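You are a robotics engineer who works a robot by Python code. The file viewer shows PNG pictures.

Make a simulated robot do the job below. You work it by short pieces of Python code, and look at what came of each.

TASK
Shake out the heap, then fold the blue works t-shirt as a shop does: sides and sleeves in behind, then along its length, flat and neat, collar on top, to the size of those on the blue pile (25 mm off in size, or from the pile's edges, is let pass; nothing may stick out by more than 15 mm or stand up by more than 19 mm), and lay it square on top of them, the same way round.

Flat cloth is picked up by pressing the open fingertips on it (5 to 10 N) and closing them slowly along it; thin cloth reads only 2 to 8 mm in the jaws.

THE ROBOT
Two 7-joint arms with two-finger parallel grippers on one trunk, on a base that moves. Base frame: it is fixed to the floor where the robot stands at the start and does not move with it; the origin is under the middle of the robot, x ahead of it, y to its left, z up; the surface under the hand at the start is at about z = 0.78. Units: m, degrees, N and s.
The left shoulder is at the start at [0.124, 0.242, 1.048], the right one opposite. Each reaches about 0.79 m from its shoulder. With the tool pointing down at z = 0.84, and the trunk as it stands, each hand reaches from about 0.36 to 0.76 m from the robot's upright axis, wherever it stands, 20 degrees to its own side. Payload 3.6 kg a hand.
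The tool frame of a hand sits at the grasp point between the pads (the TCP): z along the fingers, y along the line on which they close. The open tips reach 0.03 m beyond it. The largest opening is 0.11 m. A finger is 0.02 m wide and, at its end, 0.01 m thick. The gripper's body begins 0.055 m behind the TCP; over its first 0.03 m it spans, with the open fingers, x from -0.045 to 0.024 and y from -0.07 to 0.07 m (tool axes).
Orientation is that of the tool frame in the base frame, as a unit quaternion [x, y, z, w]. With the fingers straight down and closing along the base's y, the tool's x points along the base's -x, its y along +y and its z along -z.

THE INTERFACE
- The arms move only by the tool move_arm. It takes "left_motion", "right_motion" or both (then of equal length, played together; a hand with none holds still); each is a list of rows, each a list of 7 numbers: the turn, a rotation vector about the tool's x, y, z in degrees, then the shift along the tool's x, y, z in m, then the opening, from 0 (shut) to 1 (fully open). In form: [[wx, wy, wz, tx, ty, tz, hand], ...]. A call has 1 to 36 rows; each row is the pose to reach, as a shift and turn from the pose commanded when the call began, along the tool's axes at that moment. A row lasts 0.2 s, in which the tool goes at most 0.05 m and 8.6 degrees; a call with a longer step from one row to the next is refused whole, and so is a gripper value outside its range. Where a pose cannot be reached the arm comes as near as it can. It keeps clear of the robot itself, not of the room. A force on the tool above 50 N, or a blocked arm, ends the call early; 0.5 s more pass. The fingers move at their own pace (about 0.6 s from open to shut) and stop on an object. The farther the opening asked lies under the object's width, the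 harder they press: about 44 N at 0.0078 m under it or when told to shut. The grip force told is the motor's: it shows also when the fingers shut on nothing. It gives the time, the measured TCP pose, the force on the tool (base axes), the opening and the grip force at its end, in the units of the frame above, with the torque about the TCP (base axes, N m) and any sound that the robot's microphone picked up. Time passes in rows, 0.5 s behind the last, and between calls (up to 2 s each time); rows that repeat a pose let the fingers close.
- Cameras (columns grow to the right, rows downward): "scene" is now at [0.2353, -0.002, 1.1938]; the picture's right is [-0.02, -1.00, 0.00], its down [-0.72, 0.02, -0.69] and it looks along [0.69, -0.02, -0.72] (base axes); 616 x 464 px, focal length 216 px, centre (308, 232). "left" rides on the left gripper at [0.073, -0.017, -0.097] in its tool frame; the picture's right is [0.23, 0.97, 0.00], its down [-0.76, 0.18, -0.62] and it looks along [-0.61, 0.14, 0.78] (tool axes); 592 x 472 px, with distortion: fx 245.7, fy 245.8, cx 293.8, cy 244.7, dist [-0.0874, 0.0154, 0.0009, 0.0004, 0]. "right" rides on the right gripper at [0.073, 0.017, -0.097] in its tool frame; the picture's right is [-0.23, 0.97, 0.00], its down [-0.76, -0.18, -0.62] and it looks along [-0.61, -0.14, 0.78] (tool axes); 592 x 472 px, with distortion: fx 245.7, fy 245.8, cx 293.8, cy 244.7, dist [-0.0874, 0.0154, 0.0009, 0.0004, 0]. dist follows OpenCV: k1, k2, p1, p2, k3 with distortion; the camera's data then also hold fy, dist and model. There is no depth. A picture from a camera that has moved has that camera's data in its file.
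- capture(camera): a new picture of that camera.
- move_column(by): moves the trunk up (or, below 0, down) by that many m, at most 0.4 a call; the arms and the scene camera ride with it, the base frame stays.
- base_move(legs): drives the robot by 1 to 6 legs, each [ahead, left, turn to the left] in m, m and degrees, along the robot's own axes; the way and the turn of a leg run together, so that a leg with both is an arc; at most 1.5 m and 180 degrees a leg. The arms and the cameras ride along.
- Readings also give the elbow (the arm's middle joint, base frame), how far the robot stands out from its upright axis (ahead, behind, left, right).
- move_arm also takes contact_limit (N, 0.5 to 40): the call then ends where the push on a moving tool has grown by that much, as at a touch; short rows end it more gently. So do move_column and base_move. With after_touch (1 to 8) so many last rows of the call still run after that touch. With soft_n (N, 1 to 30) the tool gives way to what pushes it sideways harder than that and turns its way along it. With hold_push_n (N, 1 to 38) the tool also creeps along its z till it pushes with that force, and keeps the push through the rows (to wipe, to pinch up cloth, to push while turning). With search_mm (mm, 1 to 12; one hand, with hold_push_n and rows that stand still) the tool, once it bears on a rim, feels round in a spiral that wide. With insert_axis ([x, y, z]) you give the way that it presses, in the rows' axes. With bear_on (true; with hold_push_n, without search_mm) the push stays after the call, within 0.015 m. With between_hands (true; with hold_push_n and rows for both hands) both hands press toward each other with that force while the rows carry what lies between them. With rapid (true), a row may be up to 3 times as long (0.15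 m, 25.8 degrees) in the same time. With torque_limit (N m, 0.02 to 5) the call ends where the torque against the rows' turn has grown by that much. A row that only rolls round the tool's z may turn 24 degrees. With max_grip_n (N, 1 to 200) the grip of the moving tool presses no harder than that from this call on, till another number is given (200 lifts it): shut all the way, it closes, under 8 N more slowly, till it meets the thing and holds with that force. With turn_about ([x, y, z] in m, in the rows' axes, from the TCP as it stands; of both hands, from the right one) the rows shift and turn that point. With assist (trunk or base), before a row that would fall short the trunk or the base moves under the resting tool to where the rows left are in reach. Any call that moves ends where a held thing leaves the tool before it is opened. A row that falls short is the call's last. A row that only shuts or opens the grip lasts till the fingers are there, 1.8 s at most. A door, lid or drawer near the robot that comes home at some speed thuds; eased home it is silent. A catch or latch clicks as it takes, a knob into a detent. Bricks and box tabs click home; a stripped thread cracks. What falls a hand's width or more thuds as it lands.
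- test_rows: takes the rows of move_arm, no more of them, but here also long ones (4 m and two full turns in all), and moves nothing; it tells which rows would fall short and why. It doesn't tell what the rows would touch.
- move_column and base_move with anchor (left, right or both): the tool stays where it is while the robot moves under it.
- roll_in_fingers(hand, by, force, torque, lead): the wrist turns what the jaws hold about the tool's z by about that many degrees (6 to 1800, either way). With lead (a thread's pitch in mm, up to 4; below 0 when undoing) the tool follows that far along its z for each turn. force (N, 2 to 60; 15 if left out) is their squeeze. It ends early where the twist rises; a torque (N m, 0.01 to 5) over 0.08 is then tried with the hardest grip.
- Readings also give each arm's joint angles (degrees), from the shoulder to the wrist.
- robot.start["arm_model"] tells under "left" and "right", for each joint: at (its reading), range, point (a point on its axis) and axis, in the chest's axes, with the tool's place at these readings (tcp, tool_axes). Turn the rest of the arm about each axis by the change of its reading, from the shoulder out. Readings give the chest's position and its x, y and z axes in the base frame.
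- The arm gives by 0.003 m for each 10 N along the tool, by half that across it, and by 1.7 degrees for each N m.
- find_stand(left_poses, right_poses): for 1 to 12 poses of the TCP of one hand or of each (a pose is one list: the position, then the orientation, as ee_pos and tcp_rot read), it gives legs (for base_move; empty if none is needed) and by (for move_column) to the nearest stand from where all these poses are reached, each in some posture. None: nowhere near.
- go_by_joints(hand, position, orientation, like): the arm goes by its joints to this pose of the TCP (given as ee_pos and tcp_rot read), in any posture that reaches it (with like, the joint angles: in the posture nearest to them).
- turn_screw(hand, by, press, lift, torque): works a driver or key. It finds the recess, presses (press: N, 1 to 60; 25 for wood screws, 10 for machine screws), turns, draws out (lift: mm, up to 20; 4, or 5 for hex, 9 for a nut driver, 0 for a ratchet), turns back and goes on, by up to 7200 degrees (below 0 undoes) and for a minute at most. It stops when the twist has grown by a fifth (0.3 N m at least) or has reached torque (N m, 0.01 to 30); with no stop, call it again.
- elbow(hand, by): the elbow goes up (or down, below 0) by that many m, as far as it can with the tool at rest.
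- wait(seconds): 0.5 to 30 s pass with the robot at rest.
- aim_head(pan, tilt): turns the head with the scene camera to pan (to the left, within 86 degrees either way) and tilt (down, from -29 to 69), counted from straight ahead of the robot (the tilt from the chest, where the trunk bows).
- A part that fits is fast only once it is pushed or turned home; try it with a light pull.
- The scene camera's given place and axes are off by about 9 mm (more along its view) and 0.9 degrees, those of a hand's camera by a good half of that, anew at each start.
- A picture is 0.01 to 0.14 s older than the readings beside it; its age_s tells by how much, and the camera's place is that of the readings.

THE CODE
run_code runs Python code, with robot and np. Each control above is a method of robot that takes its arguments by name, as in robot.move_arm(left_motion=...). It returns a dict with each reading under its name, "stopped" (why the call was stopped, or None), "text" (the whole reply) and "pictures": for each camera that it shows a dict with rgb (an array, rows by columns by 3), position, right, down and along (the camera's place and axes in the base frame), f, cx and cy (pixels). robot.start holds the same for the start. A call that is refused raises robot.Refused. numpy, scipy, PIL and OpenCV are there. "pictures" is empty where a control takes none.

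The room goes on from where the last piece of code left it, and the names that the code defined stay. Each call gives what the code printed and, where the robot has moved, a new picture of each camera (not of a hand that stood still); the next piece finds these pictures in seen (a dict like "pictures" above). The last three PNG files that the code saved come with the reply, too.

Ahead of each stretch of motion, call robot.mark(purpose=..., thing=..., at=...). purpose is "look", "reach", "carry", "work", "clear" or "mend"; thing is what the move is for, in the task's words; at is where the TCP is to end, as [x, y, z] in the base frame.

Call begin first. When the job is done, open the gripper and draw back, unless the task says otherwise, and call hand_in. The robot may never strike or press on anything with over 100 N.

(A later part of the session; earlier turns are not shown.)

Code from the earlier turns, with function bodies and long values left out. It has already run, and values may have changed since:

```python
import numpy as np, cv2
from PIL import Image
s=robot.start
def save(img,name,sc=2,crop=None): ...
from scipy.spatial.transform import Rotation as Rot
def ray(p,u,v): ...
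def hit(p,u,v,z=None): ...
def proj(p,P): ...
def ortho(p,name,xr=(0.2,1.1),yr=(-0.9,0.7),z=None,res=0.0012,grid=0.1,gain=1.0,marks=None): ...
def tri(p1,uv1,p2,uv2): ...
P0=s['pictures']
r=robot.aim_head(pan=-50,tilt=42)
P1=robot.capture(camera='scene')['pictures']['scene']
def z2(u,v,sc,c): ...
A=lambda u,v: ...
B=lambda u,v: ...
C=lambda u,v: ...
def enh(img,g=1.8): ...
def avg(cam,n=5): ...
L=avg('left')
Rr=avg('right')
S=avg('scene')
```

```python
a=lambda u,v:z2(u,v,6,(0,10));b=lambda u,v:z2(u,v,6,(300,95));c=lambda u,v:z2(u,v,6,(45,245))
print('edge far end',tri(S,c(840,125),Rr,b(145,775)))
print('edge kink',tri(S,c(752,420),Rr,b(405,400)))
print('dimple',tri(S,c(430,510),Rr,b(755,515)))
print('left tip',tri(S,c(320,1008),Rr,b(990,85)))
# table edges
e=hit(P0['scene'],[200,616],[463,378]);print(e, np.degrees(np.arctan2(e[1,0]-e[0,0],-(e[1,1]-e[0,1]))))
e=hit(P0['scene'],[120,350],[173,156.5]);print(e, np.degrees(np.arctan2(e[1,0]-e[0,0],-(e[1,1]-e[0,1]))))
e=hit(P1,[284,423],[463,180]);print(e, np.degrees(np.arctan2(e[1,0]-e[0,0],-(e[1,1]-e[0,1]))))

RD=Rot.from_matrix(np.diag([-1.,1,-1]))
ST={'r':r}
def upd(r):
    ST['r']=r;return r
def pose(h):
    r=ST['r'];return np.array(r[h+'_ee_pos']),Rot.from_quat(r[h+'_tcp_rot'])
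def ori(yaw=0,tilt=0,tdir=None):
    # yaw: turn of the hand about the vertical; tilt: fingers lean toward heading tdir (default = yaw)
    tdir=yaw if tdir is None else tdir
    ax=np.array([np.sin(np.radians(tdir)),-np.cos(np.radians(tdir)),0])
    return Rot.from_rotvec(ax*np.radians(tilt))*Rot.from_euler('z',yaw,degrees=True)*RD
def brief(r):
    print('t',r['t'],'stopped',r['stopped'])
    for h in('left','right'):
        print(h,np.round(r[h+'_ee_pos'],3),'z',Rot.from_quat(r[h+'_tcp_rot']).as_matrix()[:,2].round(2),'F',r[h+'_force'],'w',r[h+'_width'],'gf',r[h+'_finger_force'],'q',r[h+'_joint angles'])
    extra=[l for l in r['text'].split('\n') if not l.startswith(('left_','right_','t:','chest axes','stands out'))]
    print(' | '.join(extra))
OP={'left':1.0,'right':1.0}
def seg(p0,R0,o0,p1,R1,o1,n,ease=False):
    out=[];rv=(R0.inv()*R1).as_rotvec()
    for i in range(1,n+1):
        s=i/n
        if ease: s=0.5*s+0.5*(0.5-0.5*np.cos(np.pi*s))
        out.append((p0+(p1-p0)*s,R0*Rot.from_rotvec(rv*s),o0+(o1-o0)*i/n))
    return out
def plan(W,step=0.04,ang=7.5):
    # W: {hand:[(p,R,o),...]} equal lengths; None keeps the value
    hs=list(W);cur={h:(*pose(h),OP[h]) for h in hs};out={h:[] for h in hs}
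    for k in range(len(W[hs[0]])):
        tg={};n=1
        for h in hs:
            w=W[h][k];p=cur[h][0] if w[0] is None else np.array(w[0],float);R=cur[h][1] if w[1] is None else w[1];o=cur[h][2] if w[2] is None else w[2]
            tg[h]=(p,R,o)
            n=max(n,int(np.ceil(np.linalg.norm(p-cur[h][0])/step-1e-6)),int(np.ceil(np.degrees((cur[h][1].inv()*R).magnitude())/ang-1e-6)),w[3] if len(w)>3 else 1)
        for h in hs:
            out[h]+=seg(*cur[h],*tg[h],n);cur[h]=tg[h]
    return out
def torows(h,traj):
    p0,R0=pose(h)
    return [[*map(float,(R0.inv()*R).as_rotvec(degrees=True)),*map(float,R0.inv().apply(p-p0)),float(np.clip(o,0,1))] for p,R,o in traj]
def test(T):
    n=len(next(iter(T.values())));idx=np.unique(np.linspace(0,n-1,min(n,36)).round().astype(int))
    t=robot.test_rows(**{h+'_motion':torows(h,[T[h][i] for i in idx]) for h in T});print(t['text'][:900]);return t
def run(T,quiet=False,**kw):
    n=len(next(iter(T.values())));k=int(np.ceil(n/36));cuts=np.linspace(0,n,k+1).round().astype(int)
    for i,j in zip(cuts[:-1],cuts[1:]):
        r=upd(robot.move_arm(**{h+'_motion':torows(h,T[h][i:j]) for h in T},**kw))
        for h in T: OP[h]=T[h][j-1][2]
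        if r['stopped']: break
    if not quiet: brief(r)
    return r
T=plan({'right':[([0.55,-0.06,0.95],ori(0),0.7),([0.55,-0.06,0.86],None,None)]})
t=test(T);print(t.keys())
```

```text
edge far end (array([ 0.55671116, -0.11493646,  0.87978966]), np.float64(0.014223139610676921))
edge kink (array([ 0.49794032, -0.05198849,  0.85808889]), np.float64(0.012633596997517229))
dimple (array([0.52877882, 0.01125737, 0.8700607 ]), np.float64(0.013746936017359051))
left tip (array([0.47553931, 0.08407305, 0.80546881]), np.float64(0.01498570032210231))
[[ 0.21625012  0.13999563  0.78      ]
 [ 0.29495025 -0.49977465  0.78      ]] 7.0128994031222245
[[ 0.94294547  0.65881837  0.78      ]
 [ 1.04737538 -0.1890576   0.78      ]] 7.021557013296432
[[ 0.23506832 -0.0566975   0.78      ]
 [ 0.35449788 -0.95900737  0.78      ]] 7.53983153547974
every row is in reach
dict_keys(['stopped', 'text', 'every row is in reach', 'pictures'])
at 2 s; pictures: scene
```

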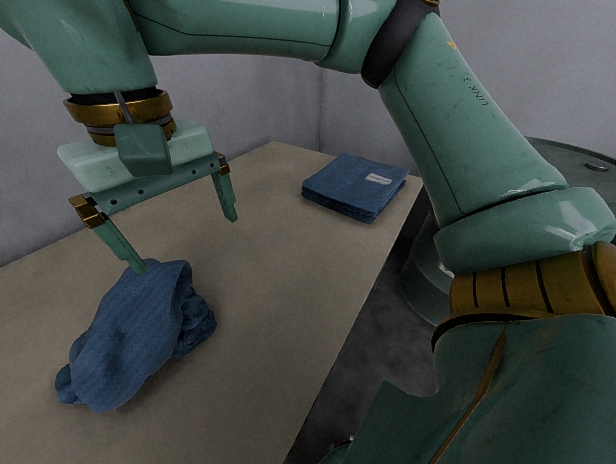

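```python
robot.mark(purpose="reach",thing="blue works t-shirt (heap)",at=[0.55,-0.065,0.865])
upd(robot.aim_head(pan=0,tilt=45))
T=plan({'right':[([0.53,-0.075,0.96],ori(0),0.7),([0.55,-0.065,0.92],None,0.65),([0.55,-0.065,0.865],None,0.65,2)]})
r=run(T)
T=plan({'right':[(None,None,0.0,5),(None,None,0.0,1)]})
r=run(T)
robot.mark(purpose="work",thing="blue works t-shirt: lift it to shake it out",at=[0.55,-0.065,1.15])
T=plan({'right':[([0.55,-0.065,1.10],ori(0,20),0.0)]})
r=run(T)
```

```text
t 5.0 stopped None
left [0.507 0.274 1.03 ] z [ 0. -0. -1.] F [0.2, 0.1, 0.0] w 0.11 gf 0.1 q [132.1, 53.3, -91.0, 102.8, 158.0, -132.6, 100.3]
right [ 0.55  -0.065  0.866] z [ 0. -0. -1.] F [-0.1, -0.1, 2.8] w 0.071 gf 0.0 q [119.5, 19.6, -105.3, 91.6, -106.8, 94.5, -139.5]
right joints allow a turn about the tool's z of: [340.0, -30.0] | trunk travel left (down, up): [-0.166, 0.597] | robot x, y, heading: [0.0028, -0.0021, -0.1] | chest position: [0.1054, 0.0001, 1.0532] | head pan, tilt: [0.0, 45.0]
t 8.3 stopped None
left [0.507 0.274 1.03 ] z [ 0. -0. -1.] F [0.1, 0.0, 0.0] w 0.11 gf 0.0 q [132.1, 53.3, -91.0, 102.8, 158.1, -132.6, 100.3]
right [ 0.55  -0.065  0.866] z [ 0.    0.01 -1.  ] F [0.5, 0.2, 1.7] w 0.0109 gf 40.6 q [119.3, 19.8, -105.1, 91.7, -106.7, 94.3, -139.2]
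right joints allow a turn about the tool's z of: [340.0, -30.0] | trunk travel left (down, up): [-0.166, 0.597] | robot x, y, heading: [0.0028, -0.0021, -0.1] | chest position: [0.1056, 0.0002, 1.0532] | head pan, tilt: [0.0, 45.0]
t 10.4 stopped None
left [0.507 0.274 1.03 ] z [ 0. -0. -1.] F [0.1, -0.1, 0.2] w 0.11 gf 0.0 q [132.1, 53.3, -91.0, 102.8, 158.1, -132.6, 100.3]
right [ 0.55  -0.064  1.1  ] z [ 0.34 -0.01 -0.94] F [0.0, -0.1, -1.5] w 0.0106 gf 39.9 q [146.6, 20.0, -99.3, 90.7, -105.6, 106.4, -145.2]
right joints allow a turn about the tool's z of: [340.0, -20.0] | trunk travel left (down, up): [-0.166, 0.597] | robot x, y, heading: [0.0028, -0.0021, -0.1] | chest position: [0.1058, 0.0002, 1.0531] | head pan, tilt: [0.0, 45.0]
at 11 s; pictures: scene, right
```

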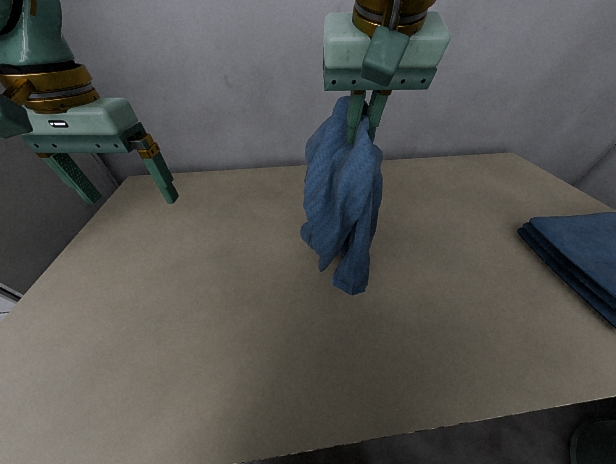

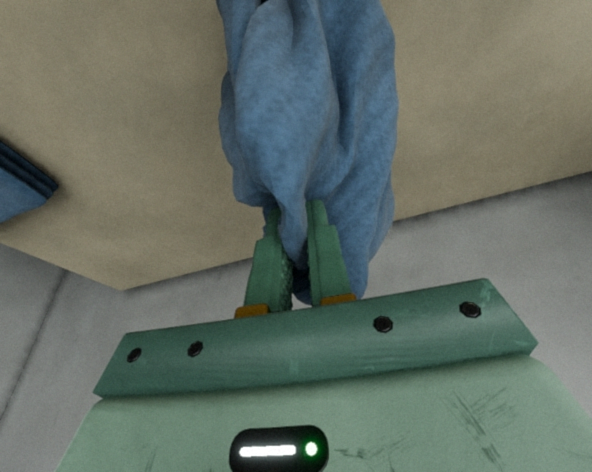

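```python
robot.mark(purpose="work",thing="blue works t-shirt: lift and shake out",at=[0.55,-0.05,1.55])
r=upd(robot.move_column(by=0.3));brief(r)
p,R=pose('right')
T=plan({'right':[([0.55,-0.05,1.55],ori(15,60),0.0)]})
t=test(T)
```

```text
t 15.6 stopped None
left [0.507 0.274 1.329] z [ 0. -0. -1.] F [0.1, -0.3, 0.1] w 0.11 gf 0.1 q [121.2, 40.4, -105.3, 78.7, 152.0, -121.0, 77.9]
right [ 0.549 -0.064  1.399] z [ 0.34 -0.   -0.94] F [0.1, -0.1, -1.6] w 0.0106 gf 39.7 q [129.9, 10.8, -109.6, 67.0, -98.2, 99.3, -158.9]
trunk travel left (down, up): [-0.466, 0.297] | robot x, y, heading: [0.0028, -0.0021, -0.1] | chest position: [0.0156, 0.0002, 1.3526] | head pan, tilt: [0.0, 45.0]
every row is in reach
at 16 s; pictures: scene, right, left
```

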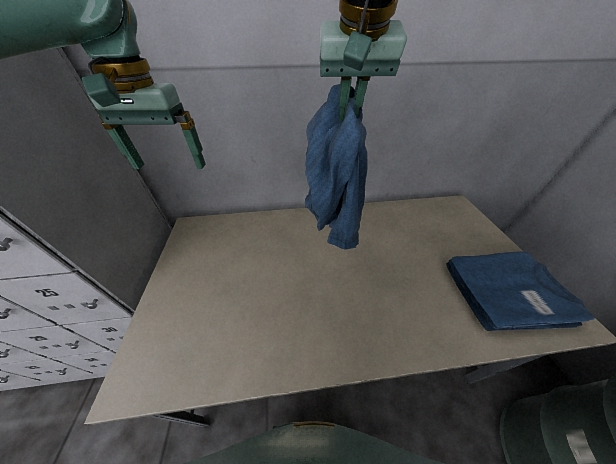

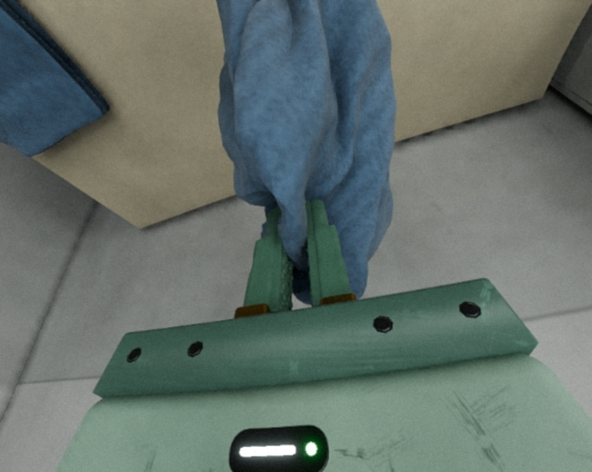

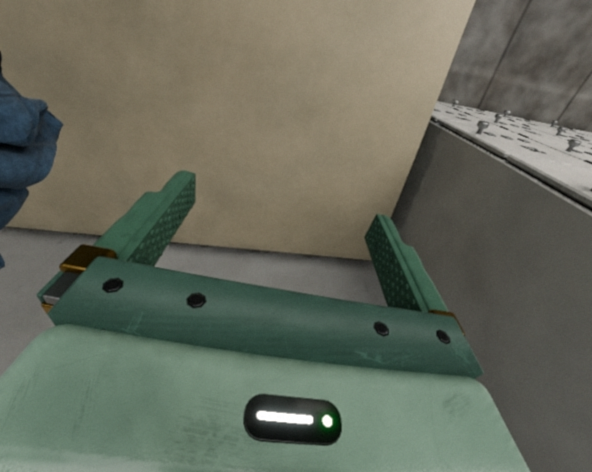

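```python
S=avg('scene');S_hi=S
save(enh(S['rgb'],2.0),'a.png',6,crop=(270,60,410,260))
ortho(S,'b.png',xr=(0.1,1.25),yr=(-1.1,0.8),res=0.0015,gain=1.4)
print({a:b for a,b in S.items() if a!='rgb'})
```

```text
{'position': array([1.1970e-01, 1.0000e-04, 1.5023e+00]), 'right': array([-4.e-04, -1.e+00,  1.e-04]), 'down': array([-7.071e-01,  2.000e-04, -7.072e-01]), 'along': array([ 7.072e-01, -3.000e-04, -7.071e-01]), 'f': 215.9, 'cx': 308.0, 'cy': 232.0, 'age_s': 0.037}
at 17 s; pictures: a.png, b.png
```

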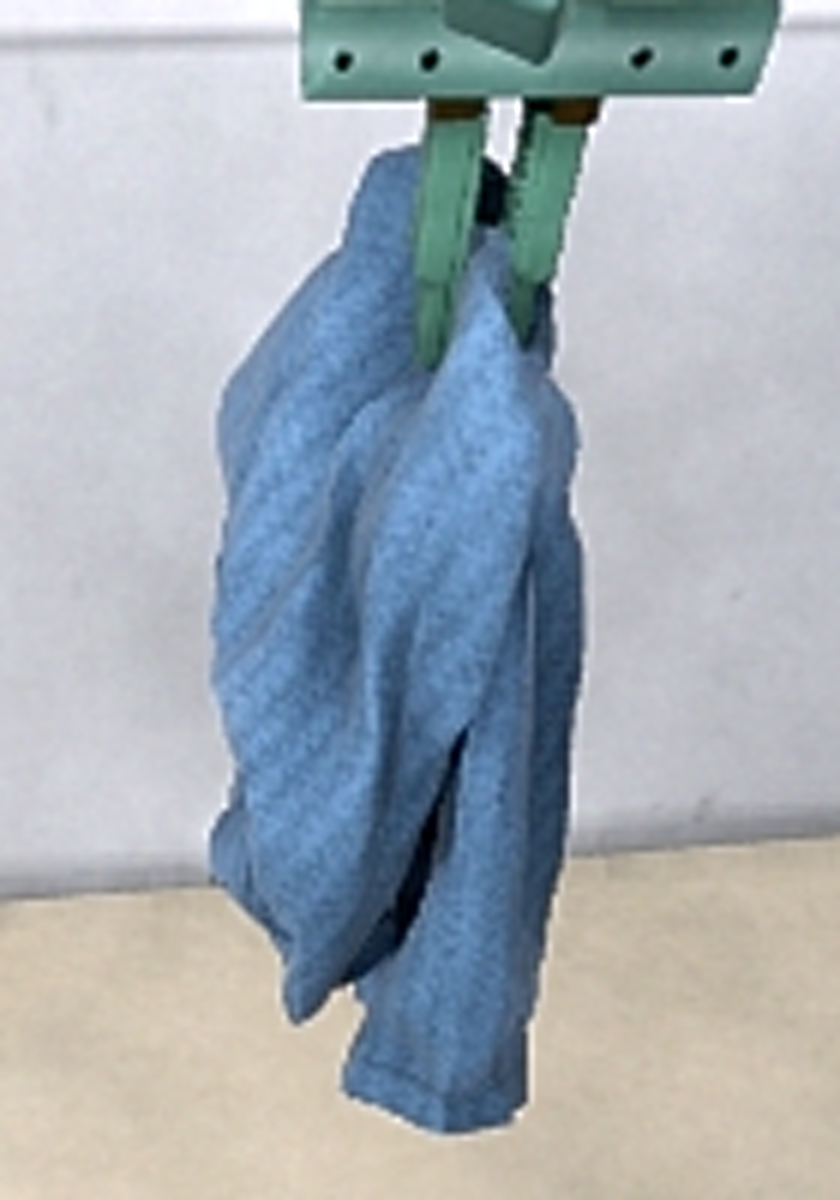

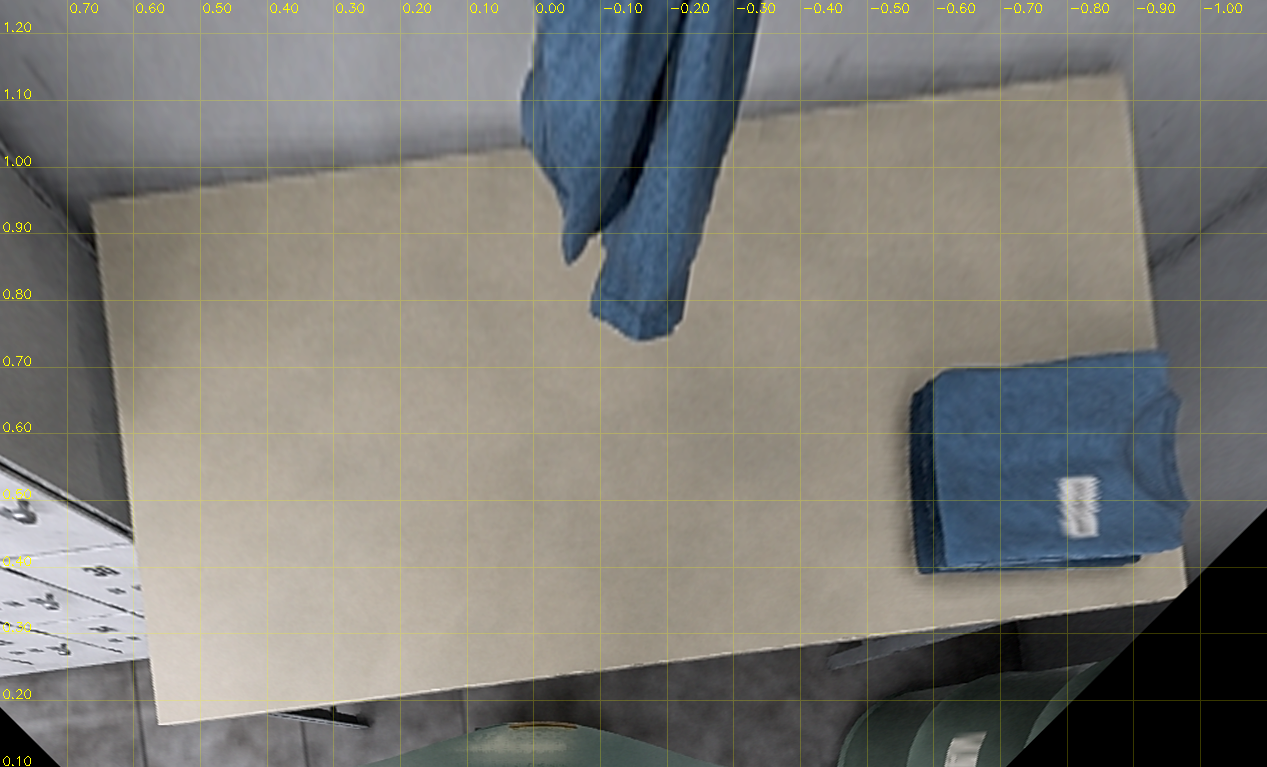

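```python
robot.mark(purpose="reach",thing="t-shirt's sleeve cuff",at=[0.54,-0.10,1.07])
T=plan({'left':[([0.45,0.06,1.09],ori(-55,60),0.9)]})
t=test(T)
if t.get('every row is in reach') is not None or 'every row is in reach' in t['text']:
    r=run(T)
    S=avg('scene',3);L=avg('left',3)
    save(enh(S['rgb'],2.0),'a.png',5,crop=(210,60,410,280));save(enh(L['rgb'],1.6),'b.png',2)
```

```text
every row is in reach
t 19.7 stopped None
left [0.448 0.061 1.091] z [ 0.5  -0.71 -0.5 ] F [0.1, 0.3, 0.0] w 0.098 gf 0.0 q [61.5, 48.1, -86.0, 117.3, 40.5, -31.1, 43.3]
right [ 0.549 -0.064  1.4  ] z [ 0.34  0.   -0.94] F [0.0, -0.3, -1.6] w 0.0106 gf 40.0 q [130.0, 10.7, -109.6, 66.9, -98.2, 99.4, -158.9]
left joints allow a turn about the tool's z of: [320.0, -180.0] | trunk travel left (down, up): [-0.466, 0.297] | robot x, y, heading: [0.0028, -0.0021, -0.1] | chest position: [0.015, 0.0002, 1.3527] | head pan, tilt: [0.0, 45.0]
at 20 s; pictures: scene, left, a.png, b.png
```

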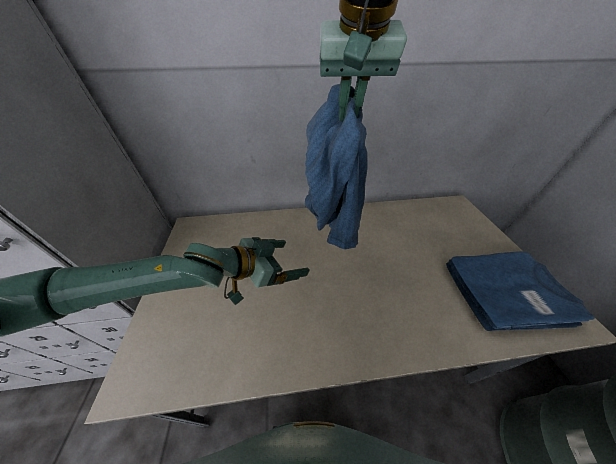

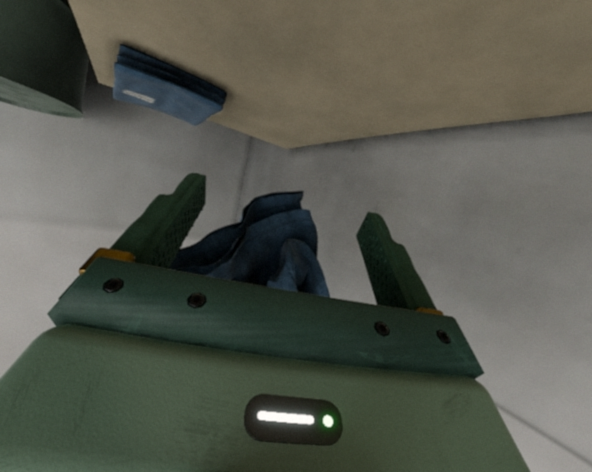

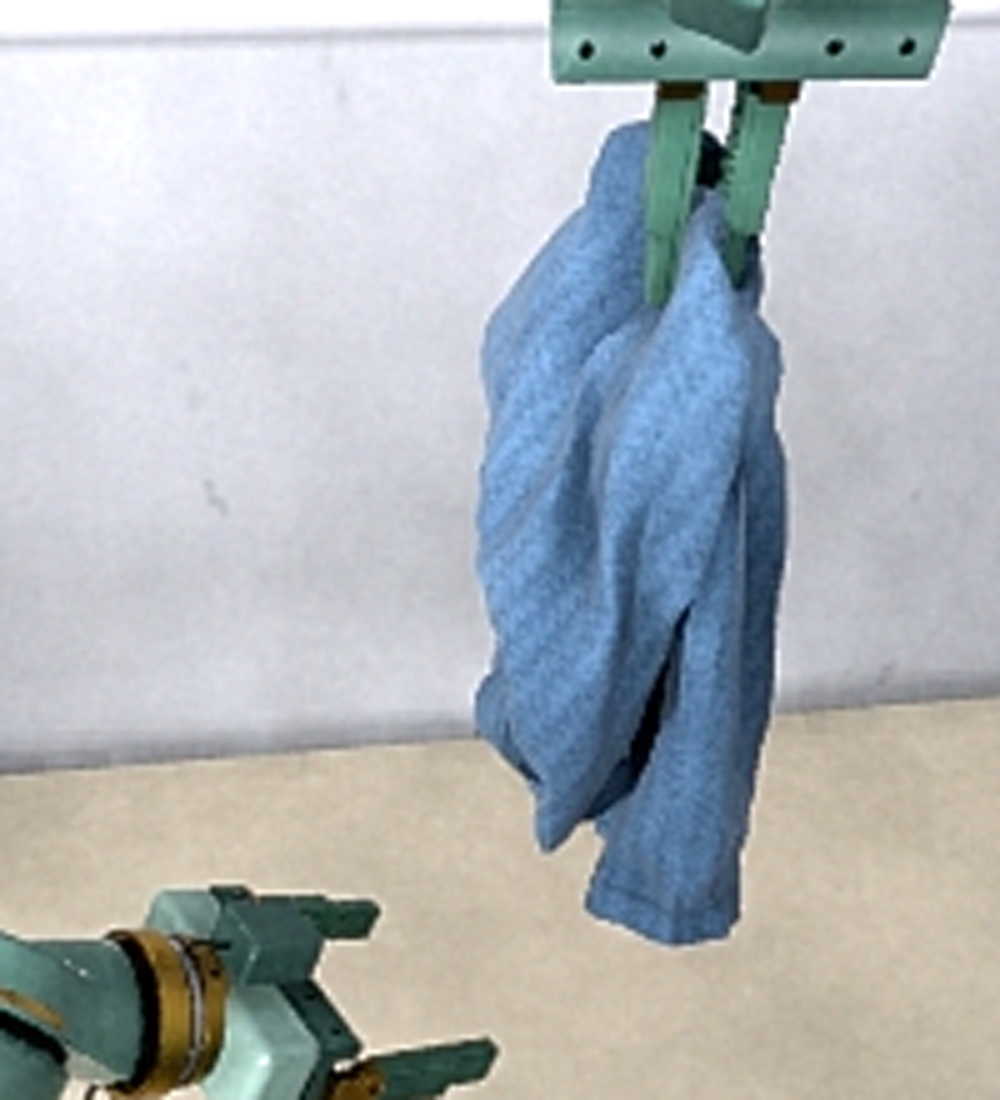

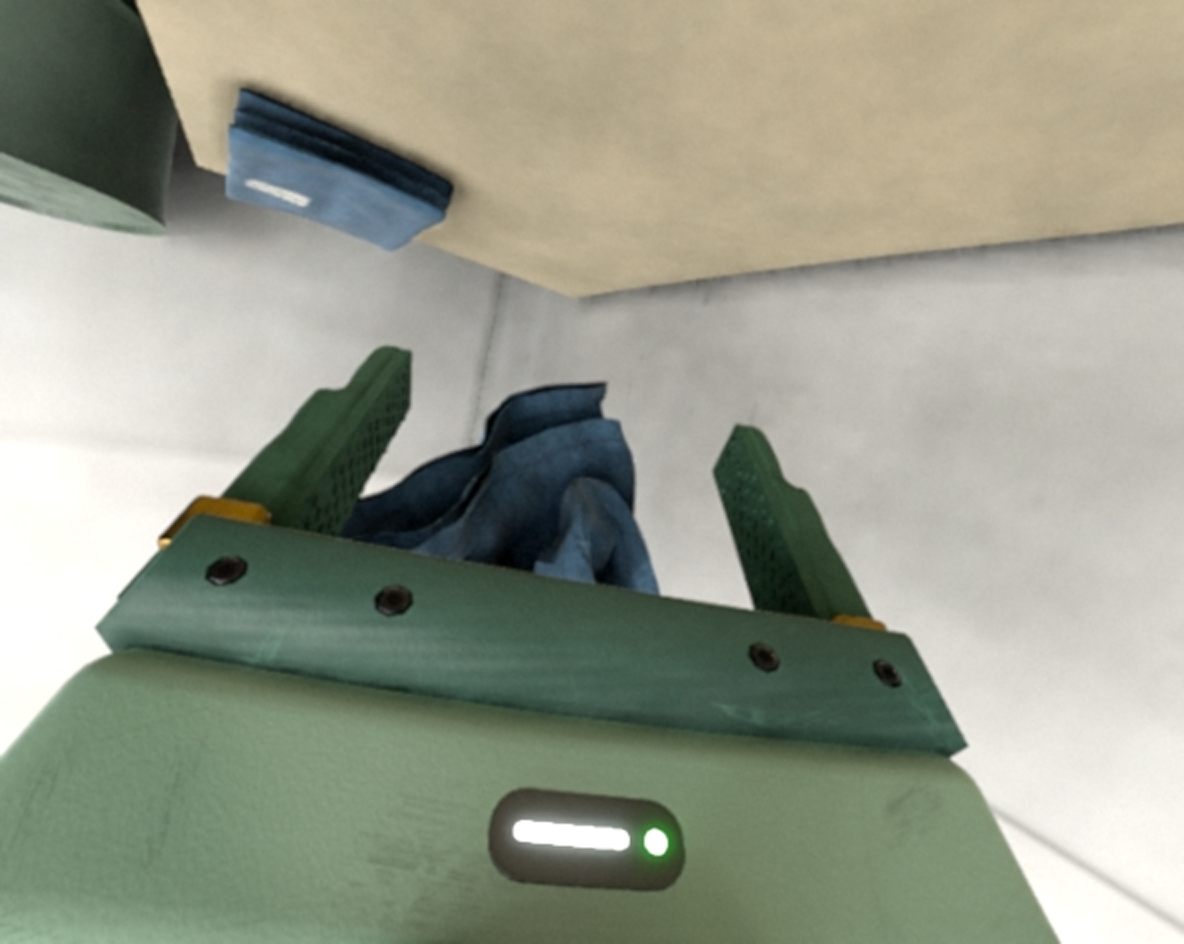

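```python
save(enh(np.ascontiguousarray(L['rgb'][::-1,::-1]),2.6),'a.png',6,crop=(592-340,472-305,592-160,472-180))
c=lambda u,v:z2(u,v,5,(210,60))
for su in [(585,905),(670,945),(738,920),(548,852),(478,705)]:
    for lu in [(302,192),(309,211),(255,198),(240,223),(290,240),(180,250)]:
        P,e=tri(S,c(*su),L,lu)
        if e<0.02: print(su,lu,P.round(3),round(e,3))
print(proj(S,pose('left')[0]+pose('left')[1].apply([0,0.049,0.03])),proj(S,pose('left')[0]+pose('left')[1].apply([0,-0.049,0.03])),c(380,920),c(497,1060))
```

```text
(585, 905) (302, 192) [ 0.542 -0.05   1.052] 0.012
(585, 905) (255, 198) [ 0.502 -0.053  1.077] 0.017
(585, 905) (240, 223) [ 0.485 -0.049  1.1  ] 0.01
(670, 945) (180, 250) [ 0.439 -0.08   1.132] 0.002
(738, 920) (180, 250) [ 0.448 -0.111  1.139] 0.003
(548, 852) (309, 211) [ 0.552 -0.033  1.075] 0.005
(548, 852) (290, 240) [ 0.526 -0.029  1.105] 0.002
[[282.36399192 243.31423977]] [[303.06179506 268.31323835]] (285.6, 243.6) (309.0, 271.6)
at 20 s; pictures: a.png
```

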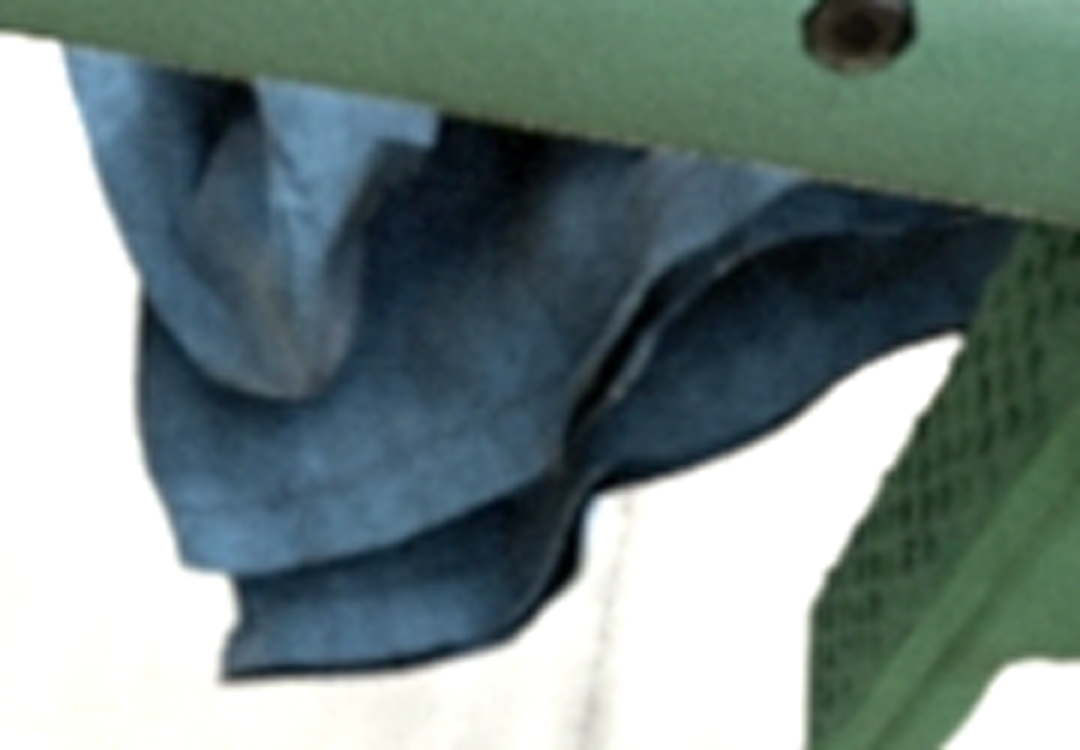

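```python
def epi(pa,uvs,pb,name,crop,sc=6,flip=False,ts=np.arange(0.3,0.9,0.025),g=2.4):
    im=cv2.resize(enh(pb['rgb'],g)[crop[1]:crop[3],crop[0]:crop[2]],None,fx=sc,fy=sc,interpolation=cv2.INTER_CUBIC)
    cols=[(255,0,0),(0,255,0),(255,255,0),(255,0,255),(0,255,255),(255,128,0)]
    H,Wd=im.shape[:2]
    if flip: im=np.ascontiguousarray(im[::-1,::-1])
    for k,uv in enumerate(uvs):
        d=ray(pa,*uv)[0];Ps=np.array(pa['position'])+ts[:,None]*d
        q=(proj(pb,Ps)-crop[:2]+.5)*sc
        if flip: q=np.array([Wd,H])-q
        for P,w in zip(Ps,q):
            if 0<w[0]<Wd and 0<w[1]<H:
                cv2.circle(im,tuple(int(x) for x in w),3,cols[k%6],-1);cv2.putText(im,'%.2f'%P[0],(int(w[0])+3,int(w[1])-3),0,0.4,cols[k%6],1)
    Image.fromarray(im).save(name)
epi(S,[c(585,905),c(670,945),c(738,920),c(548,852),c(478,705)],L,'a.png',(160,160,350,305),flip=True)
```

```text
at 20 s; pictures: a.png
```

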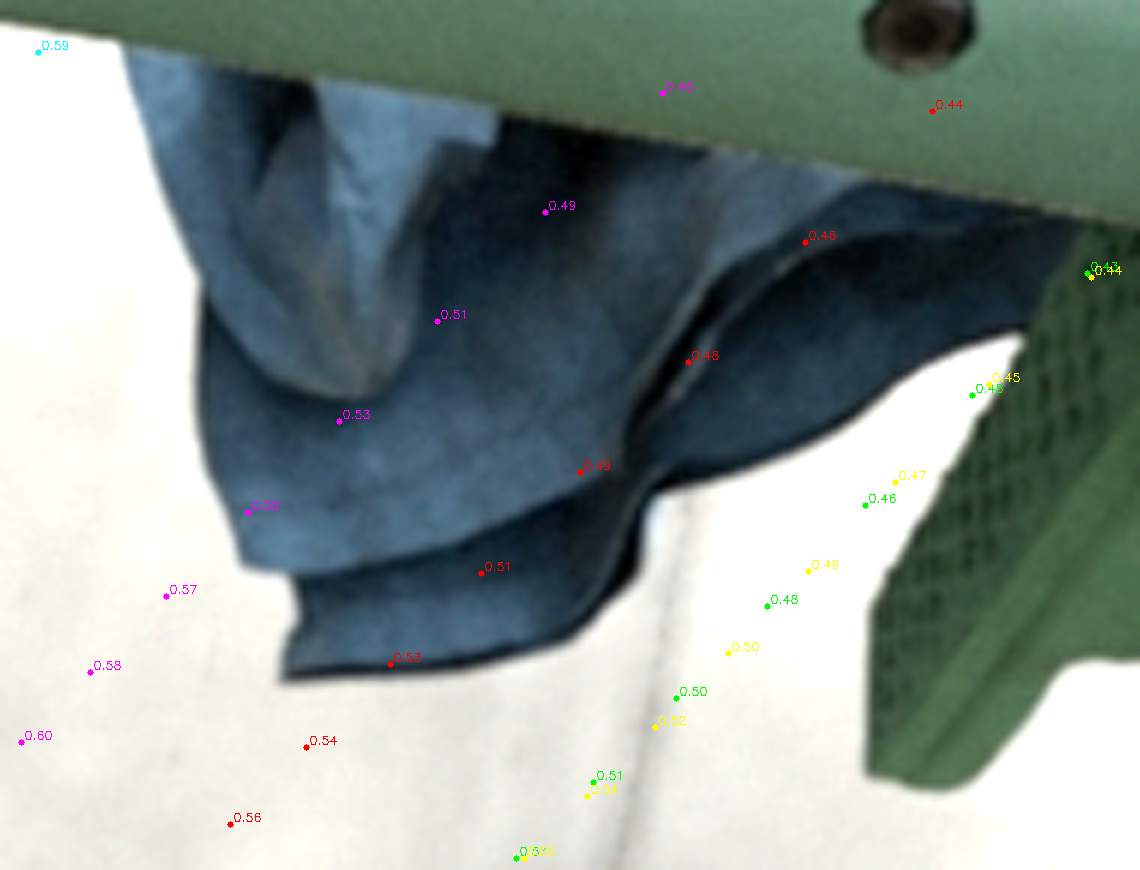

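```python
def tipcorners(rd,h):
    p=np.array(rd[h+'_ee_pos']);R=Rot.from_quat(rd[h+'_tcp_rot']);w=rd[h+'_width']/2
    return [p+R.apply([[-.01,sg*w,.03],[.01,sg*w,.03],[.01,sg*(w+.01),.03],[-.01,sg*(w+.01),.03]]) for sg in(1,-1)]
def tiptiles(items,name,sc=10,hw=16):
    tiles=[]
    for p,rd,h in items:
        for cs in tipcorners(rd,h):
            q=proj(p,cs);cx,cy=q.mean(0).round().astype(int)
            pad=cv2.copyMakeBorder(enh(p['rgb'],1.8),hw,hw,hw,hw,0)
            t=cv2.resize(pad[cy:cy+2*hw,cx:cx+2*hw],None,fx=sc,fy=sc,interpolation=cv2.INTER_CUBIC)
            w=((q-[cx-hw,cy-hw]+.5)*sc).astype(np.int32)
            cv2.polylines(t,[w],True,(255,0,0),1);cv2.circle(t,tuple(int(x) for x in w[1]),3,(255,255,0),-1)
            cv2.putText(t,'%d: %d,%d'%(len(tiles),cx-hw,cy-hw),(3,14),0,0.5,(255,255,0),1);tiles.append(t)
    while len(tiles)%4: tiles.append(np.zeros_like(tiles[0]))
    Image.fromarray(np.vstack([np.hstack(tiles[i:i+4]) for i in range(0,len(tiles),4)])).save(name)
RD_now=ST['r']
tiptiles([(P0['scene'],s,'left'),(P0['scene'],s,'right'),(P1,s,'right'),(S,RD_now,'left')],'a.png')
tiptiles([(P0['left'],s,'left'),(P0['right'],s,'right')],'b.png',sc=5,hw=32)
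S2=S;L2=L
```

```text
at 20 s; pictures: a.png, b.png
```

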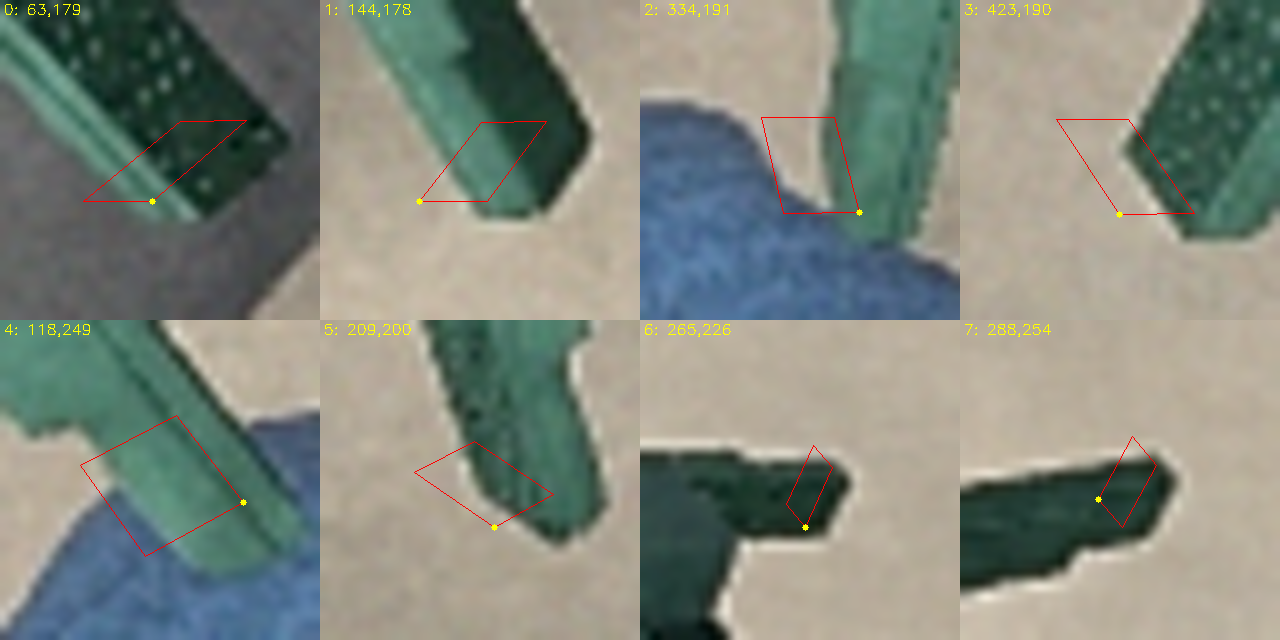

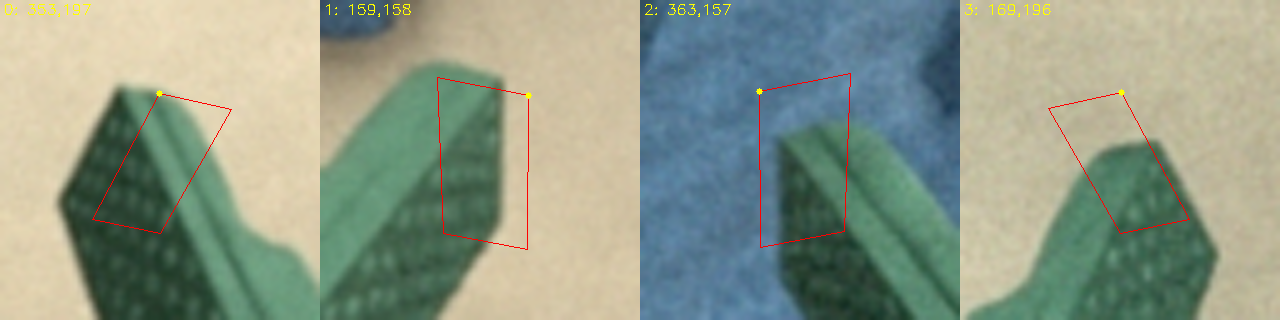

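```python
from scipy.optimize import least_squares
from scipy.ndimage import map_coordinates,gaussian_filter
CAL={'scene':np.zeros(6),'left':np.zeros(6),'right':np.zeros(6)}
def cal(p,cam,c=None):
    if p.get('calibrated') and c is None: return p
    c=CAL[cam] if c is None else c
    q=dict(p);M=np.stack([p['right'],p['down'],p['along']],1)
    M=Rot.from_matrix(M).as_matrix()
    M2=M@Rot.from_rotvec(c[3:]).as_matrix()
    q['position']=np.array(p['position'])+M@c[:3];q['right'],q['down'],q['along']=M2.T;q['calibrated']=True
    return q
def tabcorn(t):
    th,u0,u1,v0,v1,z=t;c,s_=np.cos(th),np.sin(th)
    return np.array([[u*c-v*s_,u*s_+v*c,z] for u,v in[(u0,v1),(u1,v1),(u1,v0),(u0,v0)]])
TAB=np.array([np.radians(7.1),0.233,1.02,-1.015,0.535,0.78])
def edgepts(p,cam,t,rng=9):
    q=cal(p,cam);im=p['rgb'].astype(float)
    f=gaussian_filter(im[...,0]-im[...,2],0.6);br=gaussian_filter(im.mean(2),0.5)
    C=tabcorn(t);out=[];ctr=C.mean(0)
    for k in range(4):
        a,b=C[k],C[(k+1)%4];inn=np.cross([0,0,1],b-a);inn/=np.linalg.norm(inn);inn*=np.sign(inn@(ctr-a))
        for s_ in np.linspace(0.03,0.97,30):
            P=a+(b-a)*s_;uv=proj(q,[P,P+(b-a)*0.01,P+inn*0.01])
            if not(14<uv[0,0]<im.shape[1]-14 and 14<uv[0,1]<im.shape[0]-14): continue
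            d=uv[1]-uv[0];n=np.array([-d[1],d[0]])/np.linalg.norm(d);n*=np.sign(n@(uv[2]-uv[0]))
            ts=np.arange(-rng,rng+.01,.25);pts=uv[0]+ts[:,None]*n;dd=d/np.linalg.norm(d)
            v=np.mean([map_coordinates(f,[pts[:,1]+j*dd[1],pts[:,0]+j*dd[0]],order=1) for j in(-2,-1,0,1,2)],0)
            gr=np.mean([map_coordinates(im[...,1]-im[...,0],[pts[:,1]+j*dd[1],pts[:,0]+j*dd[0]],order=1) for j in(-1,0,1)],0)
            hi,lo=v[-8:].mean(),v[:8].mean()
            if hi-lo<9 or hi<8 or lo<-14 or gr.max()>7: continue
            i=np.where(v<(hi+lo)/2)[0].max()
            out.append((k,pts[i]+0.125*n))
    return out
PICS=[(P0['scene'],'scene'),(P1,'scene'),(S_hi,'scene'),(P0['left'],'left'),(P0['right'],'right'),(L2,'left')]
TIPS=[] # (pic,cam,3D,uv)
def addtips(p,cam,rd,h,offs):
    for cs,o in zip(tipcorners(rd,h),offs):
        P=cs[:2].mean(0);TIPS.append((p,cam,P,proj(p,P)[0]+o))
addtips(P0['scene'],'scene',s,'left',[(4.8,1.8),(5.3,1.6)]);addtips(P0['scene'],'scene',s,'right',[(6.2,3.2),(6.8,2.8)])
addtips(P1,'scene',s,'right',[(6.8,3.2),(6.2,2.3)]);addtips(S2,'scene',RD_now,'left',[(1.8,1.5),(2,1.5)])
addtips(P0['left'],'left',s,'left',[(-7,-2.2),(-5.5,-4.2)]);addtips(P0['right'],'right',s,'right',[(4,7.3),(6.7,8.5)])
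def fit(E):
    global TAB
    def res(x):
        c={'scene':x[:6],'left':x[6:12],'right':x[12:18]};t=x[18:];C=tabcorn(t);r=[]
        for (p,cam),e in zip(PICS,E):
            if not e: continue
            q=cal(p,cam,c[cam]);uv=np.array([w for k,w in e]);d=ray(q,uv[:,0],uv[:,1]);d/=np.linalg.norm(d,axis=1)[:,None]
            for (k,w),di in zip(e,d):
                n=np.cross(C[k]-q['position'],C[(k+1)%4]-q['position']);n/=np.linalg.norm(n);r.append(di@n*p['f']/1.5)
        for p,cam,P,uv in TIPS:
            q=cal(p,cam,c[cam]);dist=np.linalg.norm(P-q['position']);sg=0.002*p['f']/dist if cam=='scene' else 1.0
            r+=list((proj(q,P)[0]-uv)/sg)
        r+=list(x[:3]/0.006)+list(x[3:6]/0.01)+list(x[6:9]/0.0035)+list(x[9:12]/0.006)+list(x[12:15]/0.0035)+list(x[15:18]/0.006)+[(t[5]-ZT0)/ZTs]
        return np.array(r)
    o=least_squares(res,np.r_[CAL['scene'],CAL['left'],CAL['right'],TAB],loss='soft_l1',x_scale=0.01)
    x=o.x;CAL.update(scene=x[:6],left=x[6:12],right=x[12:18]);TAB=x[18:]
    print([len(e) for e in E],'rms',np.sqrt(np.mean(o.fun**2)).round(2))
    for k in CAL: print(k,(CAL[k][:3]*1000).round(1),np.degrees(CAL[k][3:]).round(2))
    print('table',np.degrees(TAB[0]).round(2),TAB[1:].round(4))
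ZT0,ZTs=0.78,0.006
for rng in (9,5):
    E=[edgepts(p,cam,TAB,rng) for p,cam in PICS];fit(E)
epi(cal(S2,'scene'),[c(585,905),c(670,945),c(738,920),c(548,852),c(478,705)],cal(L2,'left'),'a.png',(160,160,350,305),flip=True)
```

```text
[59, 41, 97, 18, 11, 43] rms 0.33
scene [-8.6 -3.9  0.6] [-0.08  0.1  -0.09]
left [ 4.   1.6 -1.8] [-0.22  0.11 -0.79]
right [-2.1 -4.5 -2.4] [-0.08 -0.44  0.15]
table 7.14 [ 0.2347  1.0306 -1.0217  0.5481  0.778 ]
[59, 42, 98, 18, 12, 44] rms 0.31
scene [-8.6 -3.8  0.6] [-0.07  0.1  -0.08]
left [ 3.9  1.6 -1.8] [-0.22  0.12 -0.8 ]
right [-2.1 -4.5 -2.4] [-0.08 -0.45  0.15]
table 7.16 [ 0.2346  1.0304 -1.0213  0.5479  0.7783]
at 20 s; pictures: a.png
```

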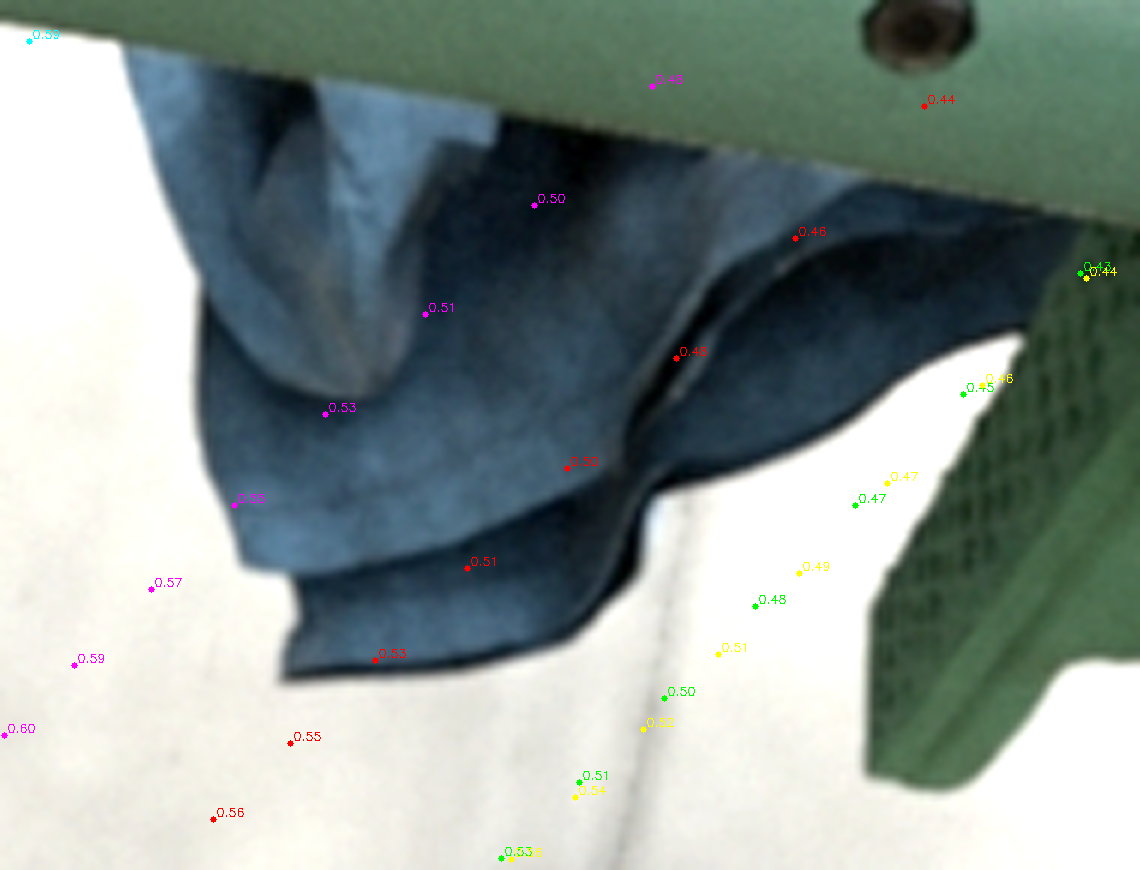

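```python
f=lambda u,v:(350-(u+.5)/6-.5,305-(v+.5)/6-.5)
epi(cal(L2,'left'),[f(282,680),f(245,568),f(570,635),f(650,490),f(355,395),f(1015,335)],cal(S2,'scene'),'a.png',(280,150,400,280),sc=8,ts=np.arange(0.15,0.5,0.02))
for q in [f(282,680),f(245,568),f(570,635),f(650,490),f(355,395),f(1015,335)]:
    Lc=cal(L2,'left');print((Lc['position']+np.array([.2,.25,.3,.35])[:,None]*ray(Lc,*q)[0]).round(3).tolist())
Rr=avg('right',3);save(enh(Rr['rgb'],1.6),'b.png',4,crop=(190,0,430,240))
```

```text
[[0.505, 0.004, 1.061], [0.54, -0.033, 1.057], [0.574, -0.071, 1.052], [0.609, -0.108, 1.048]]
[[0.51, 0.011, 1.075], [0.545, -0.024, 1.074], [0.581, -0.06, 1.073], [0.617, -0.096, 1.072]]
[[0.477, -0.02, 1.075], [0.504, -0.063, 1.074], [0.532, -0.107, 1.074], [0.559, -0.15, 1.073]]
[[0.47, -0.022, 1.096], [0.496, -0.066, 1.101], [0.522, -0.11, 1.106], [0.548, -0.154, 1.111]]
[[0.5, 0.007, 1.1], [0.534, -0.029, 1.106], [0.567, -0.066, 1.112], [0.6, -0.103, 1.118]]
[[0.434, -0.05, 1.128], [0.451, -0.101, 1.14], [0.468, -0.152, 1.153], [0.485, -0.203, 1.165]]
at 20 s; pictures: a.png, b.png
```

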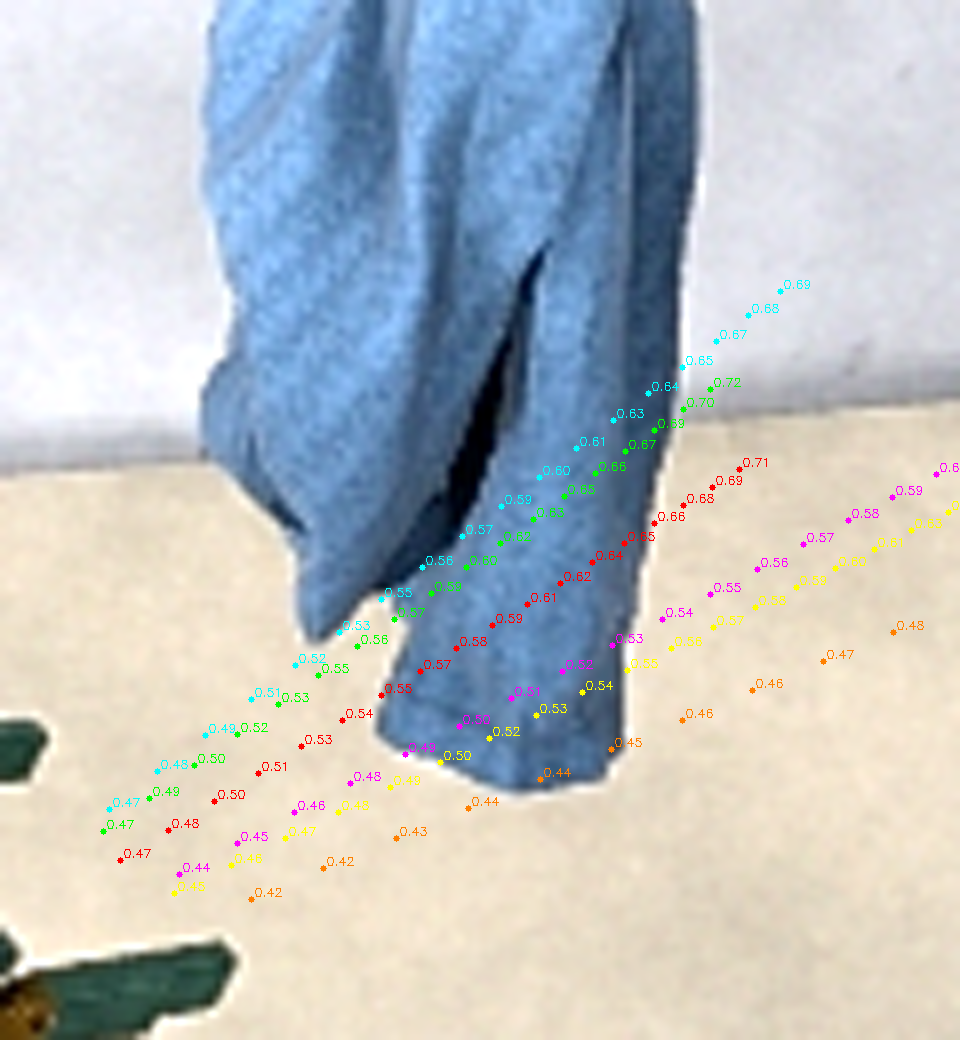

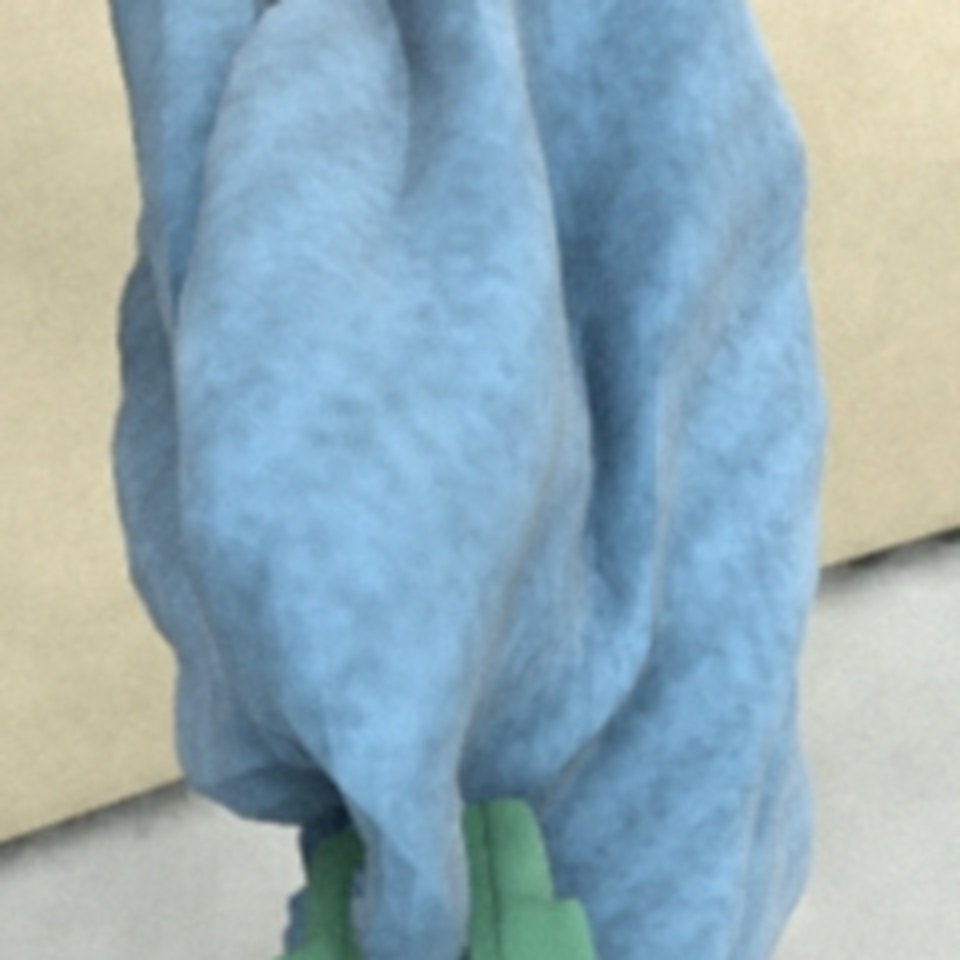

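```python
def look(cam,n=3): return cal(avg(cam,n),cam)
T=plan({'right':[([0.51,-0.03,1.50],ori(0,25),0.0),([0.49,0.07,1.52],ori(0,25),0.0)],
        'left':[([0.45,0.08,1.08],ori(-35,95),0.7),([0.46,0.07,1.10],ori(-12,115),0.6)]})
t=test(T)
if 'every row is in reach' in t['text']:
    robot.mark(purpose="reach",thing="t-shirt's hem corner",at=[0.54,0.04,1.18])
    r=run(T)
    S=look('scene');L=look('left')
    save(enh(S['rgb'],2.0),'a.png',4,crop=(160,0,400,290));save(enh(np.ascontiguousarray(L['rgb'][::-1,::-1]),1.8),'b.png',2)
```

```text
every row is in reach
t 24.4 stopped None
left [0.46 0.07 1.1 ] z [ 0.89 -0.19  0.42] F [0.5, 0.3, -0.6] w 0.0671 gf 0.1 q [-4.9, -3.6, -21.6, 97.1, 6.3, 28.7, -28.9]
right [0.49  0.071 1.518] z [ 0.42 -0.   -0.91] F [0.0, -0.2, -1.4] w 0.0106 gf 39.8 q [141.7, -18.5, -114.9, 31.1, -89.5, 116.0, -172.7]
left joints allow a turn about the tool's z of: [0.0, -260.0] | right joints allow a turn about the tool's z of: [340.0, 0.0] | trunk travel left (down, up): [-0.466, 0.297] | robot x, y, heading: [0.0028, -0.0021, -0.1] | chest position: [0.0149, -0.0, 1.3532] | head pan, tilt: [0.0, 45.0]
at 26 s; pictures: scene, right, left, a.png, b.png
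```

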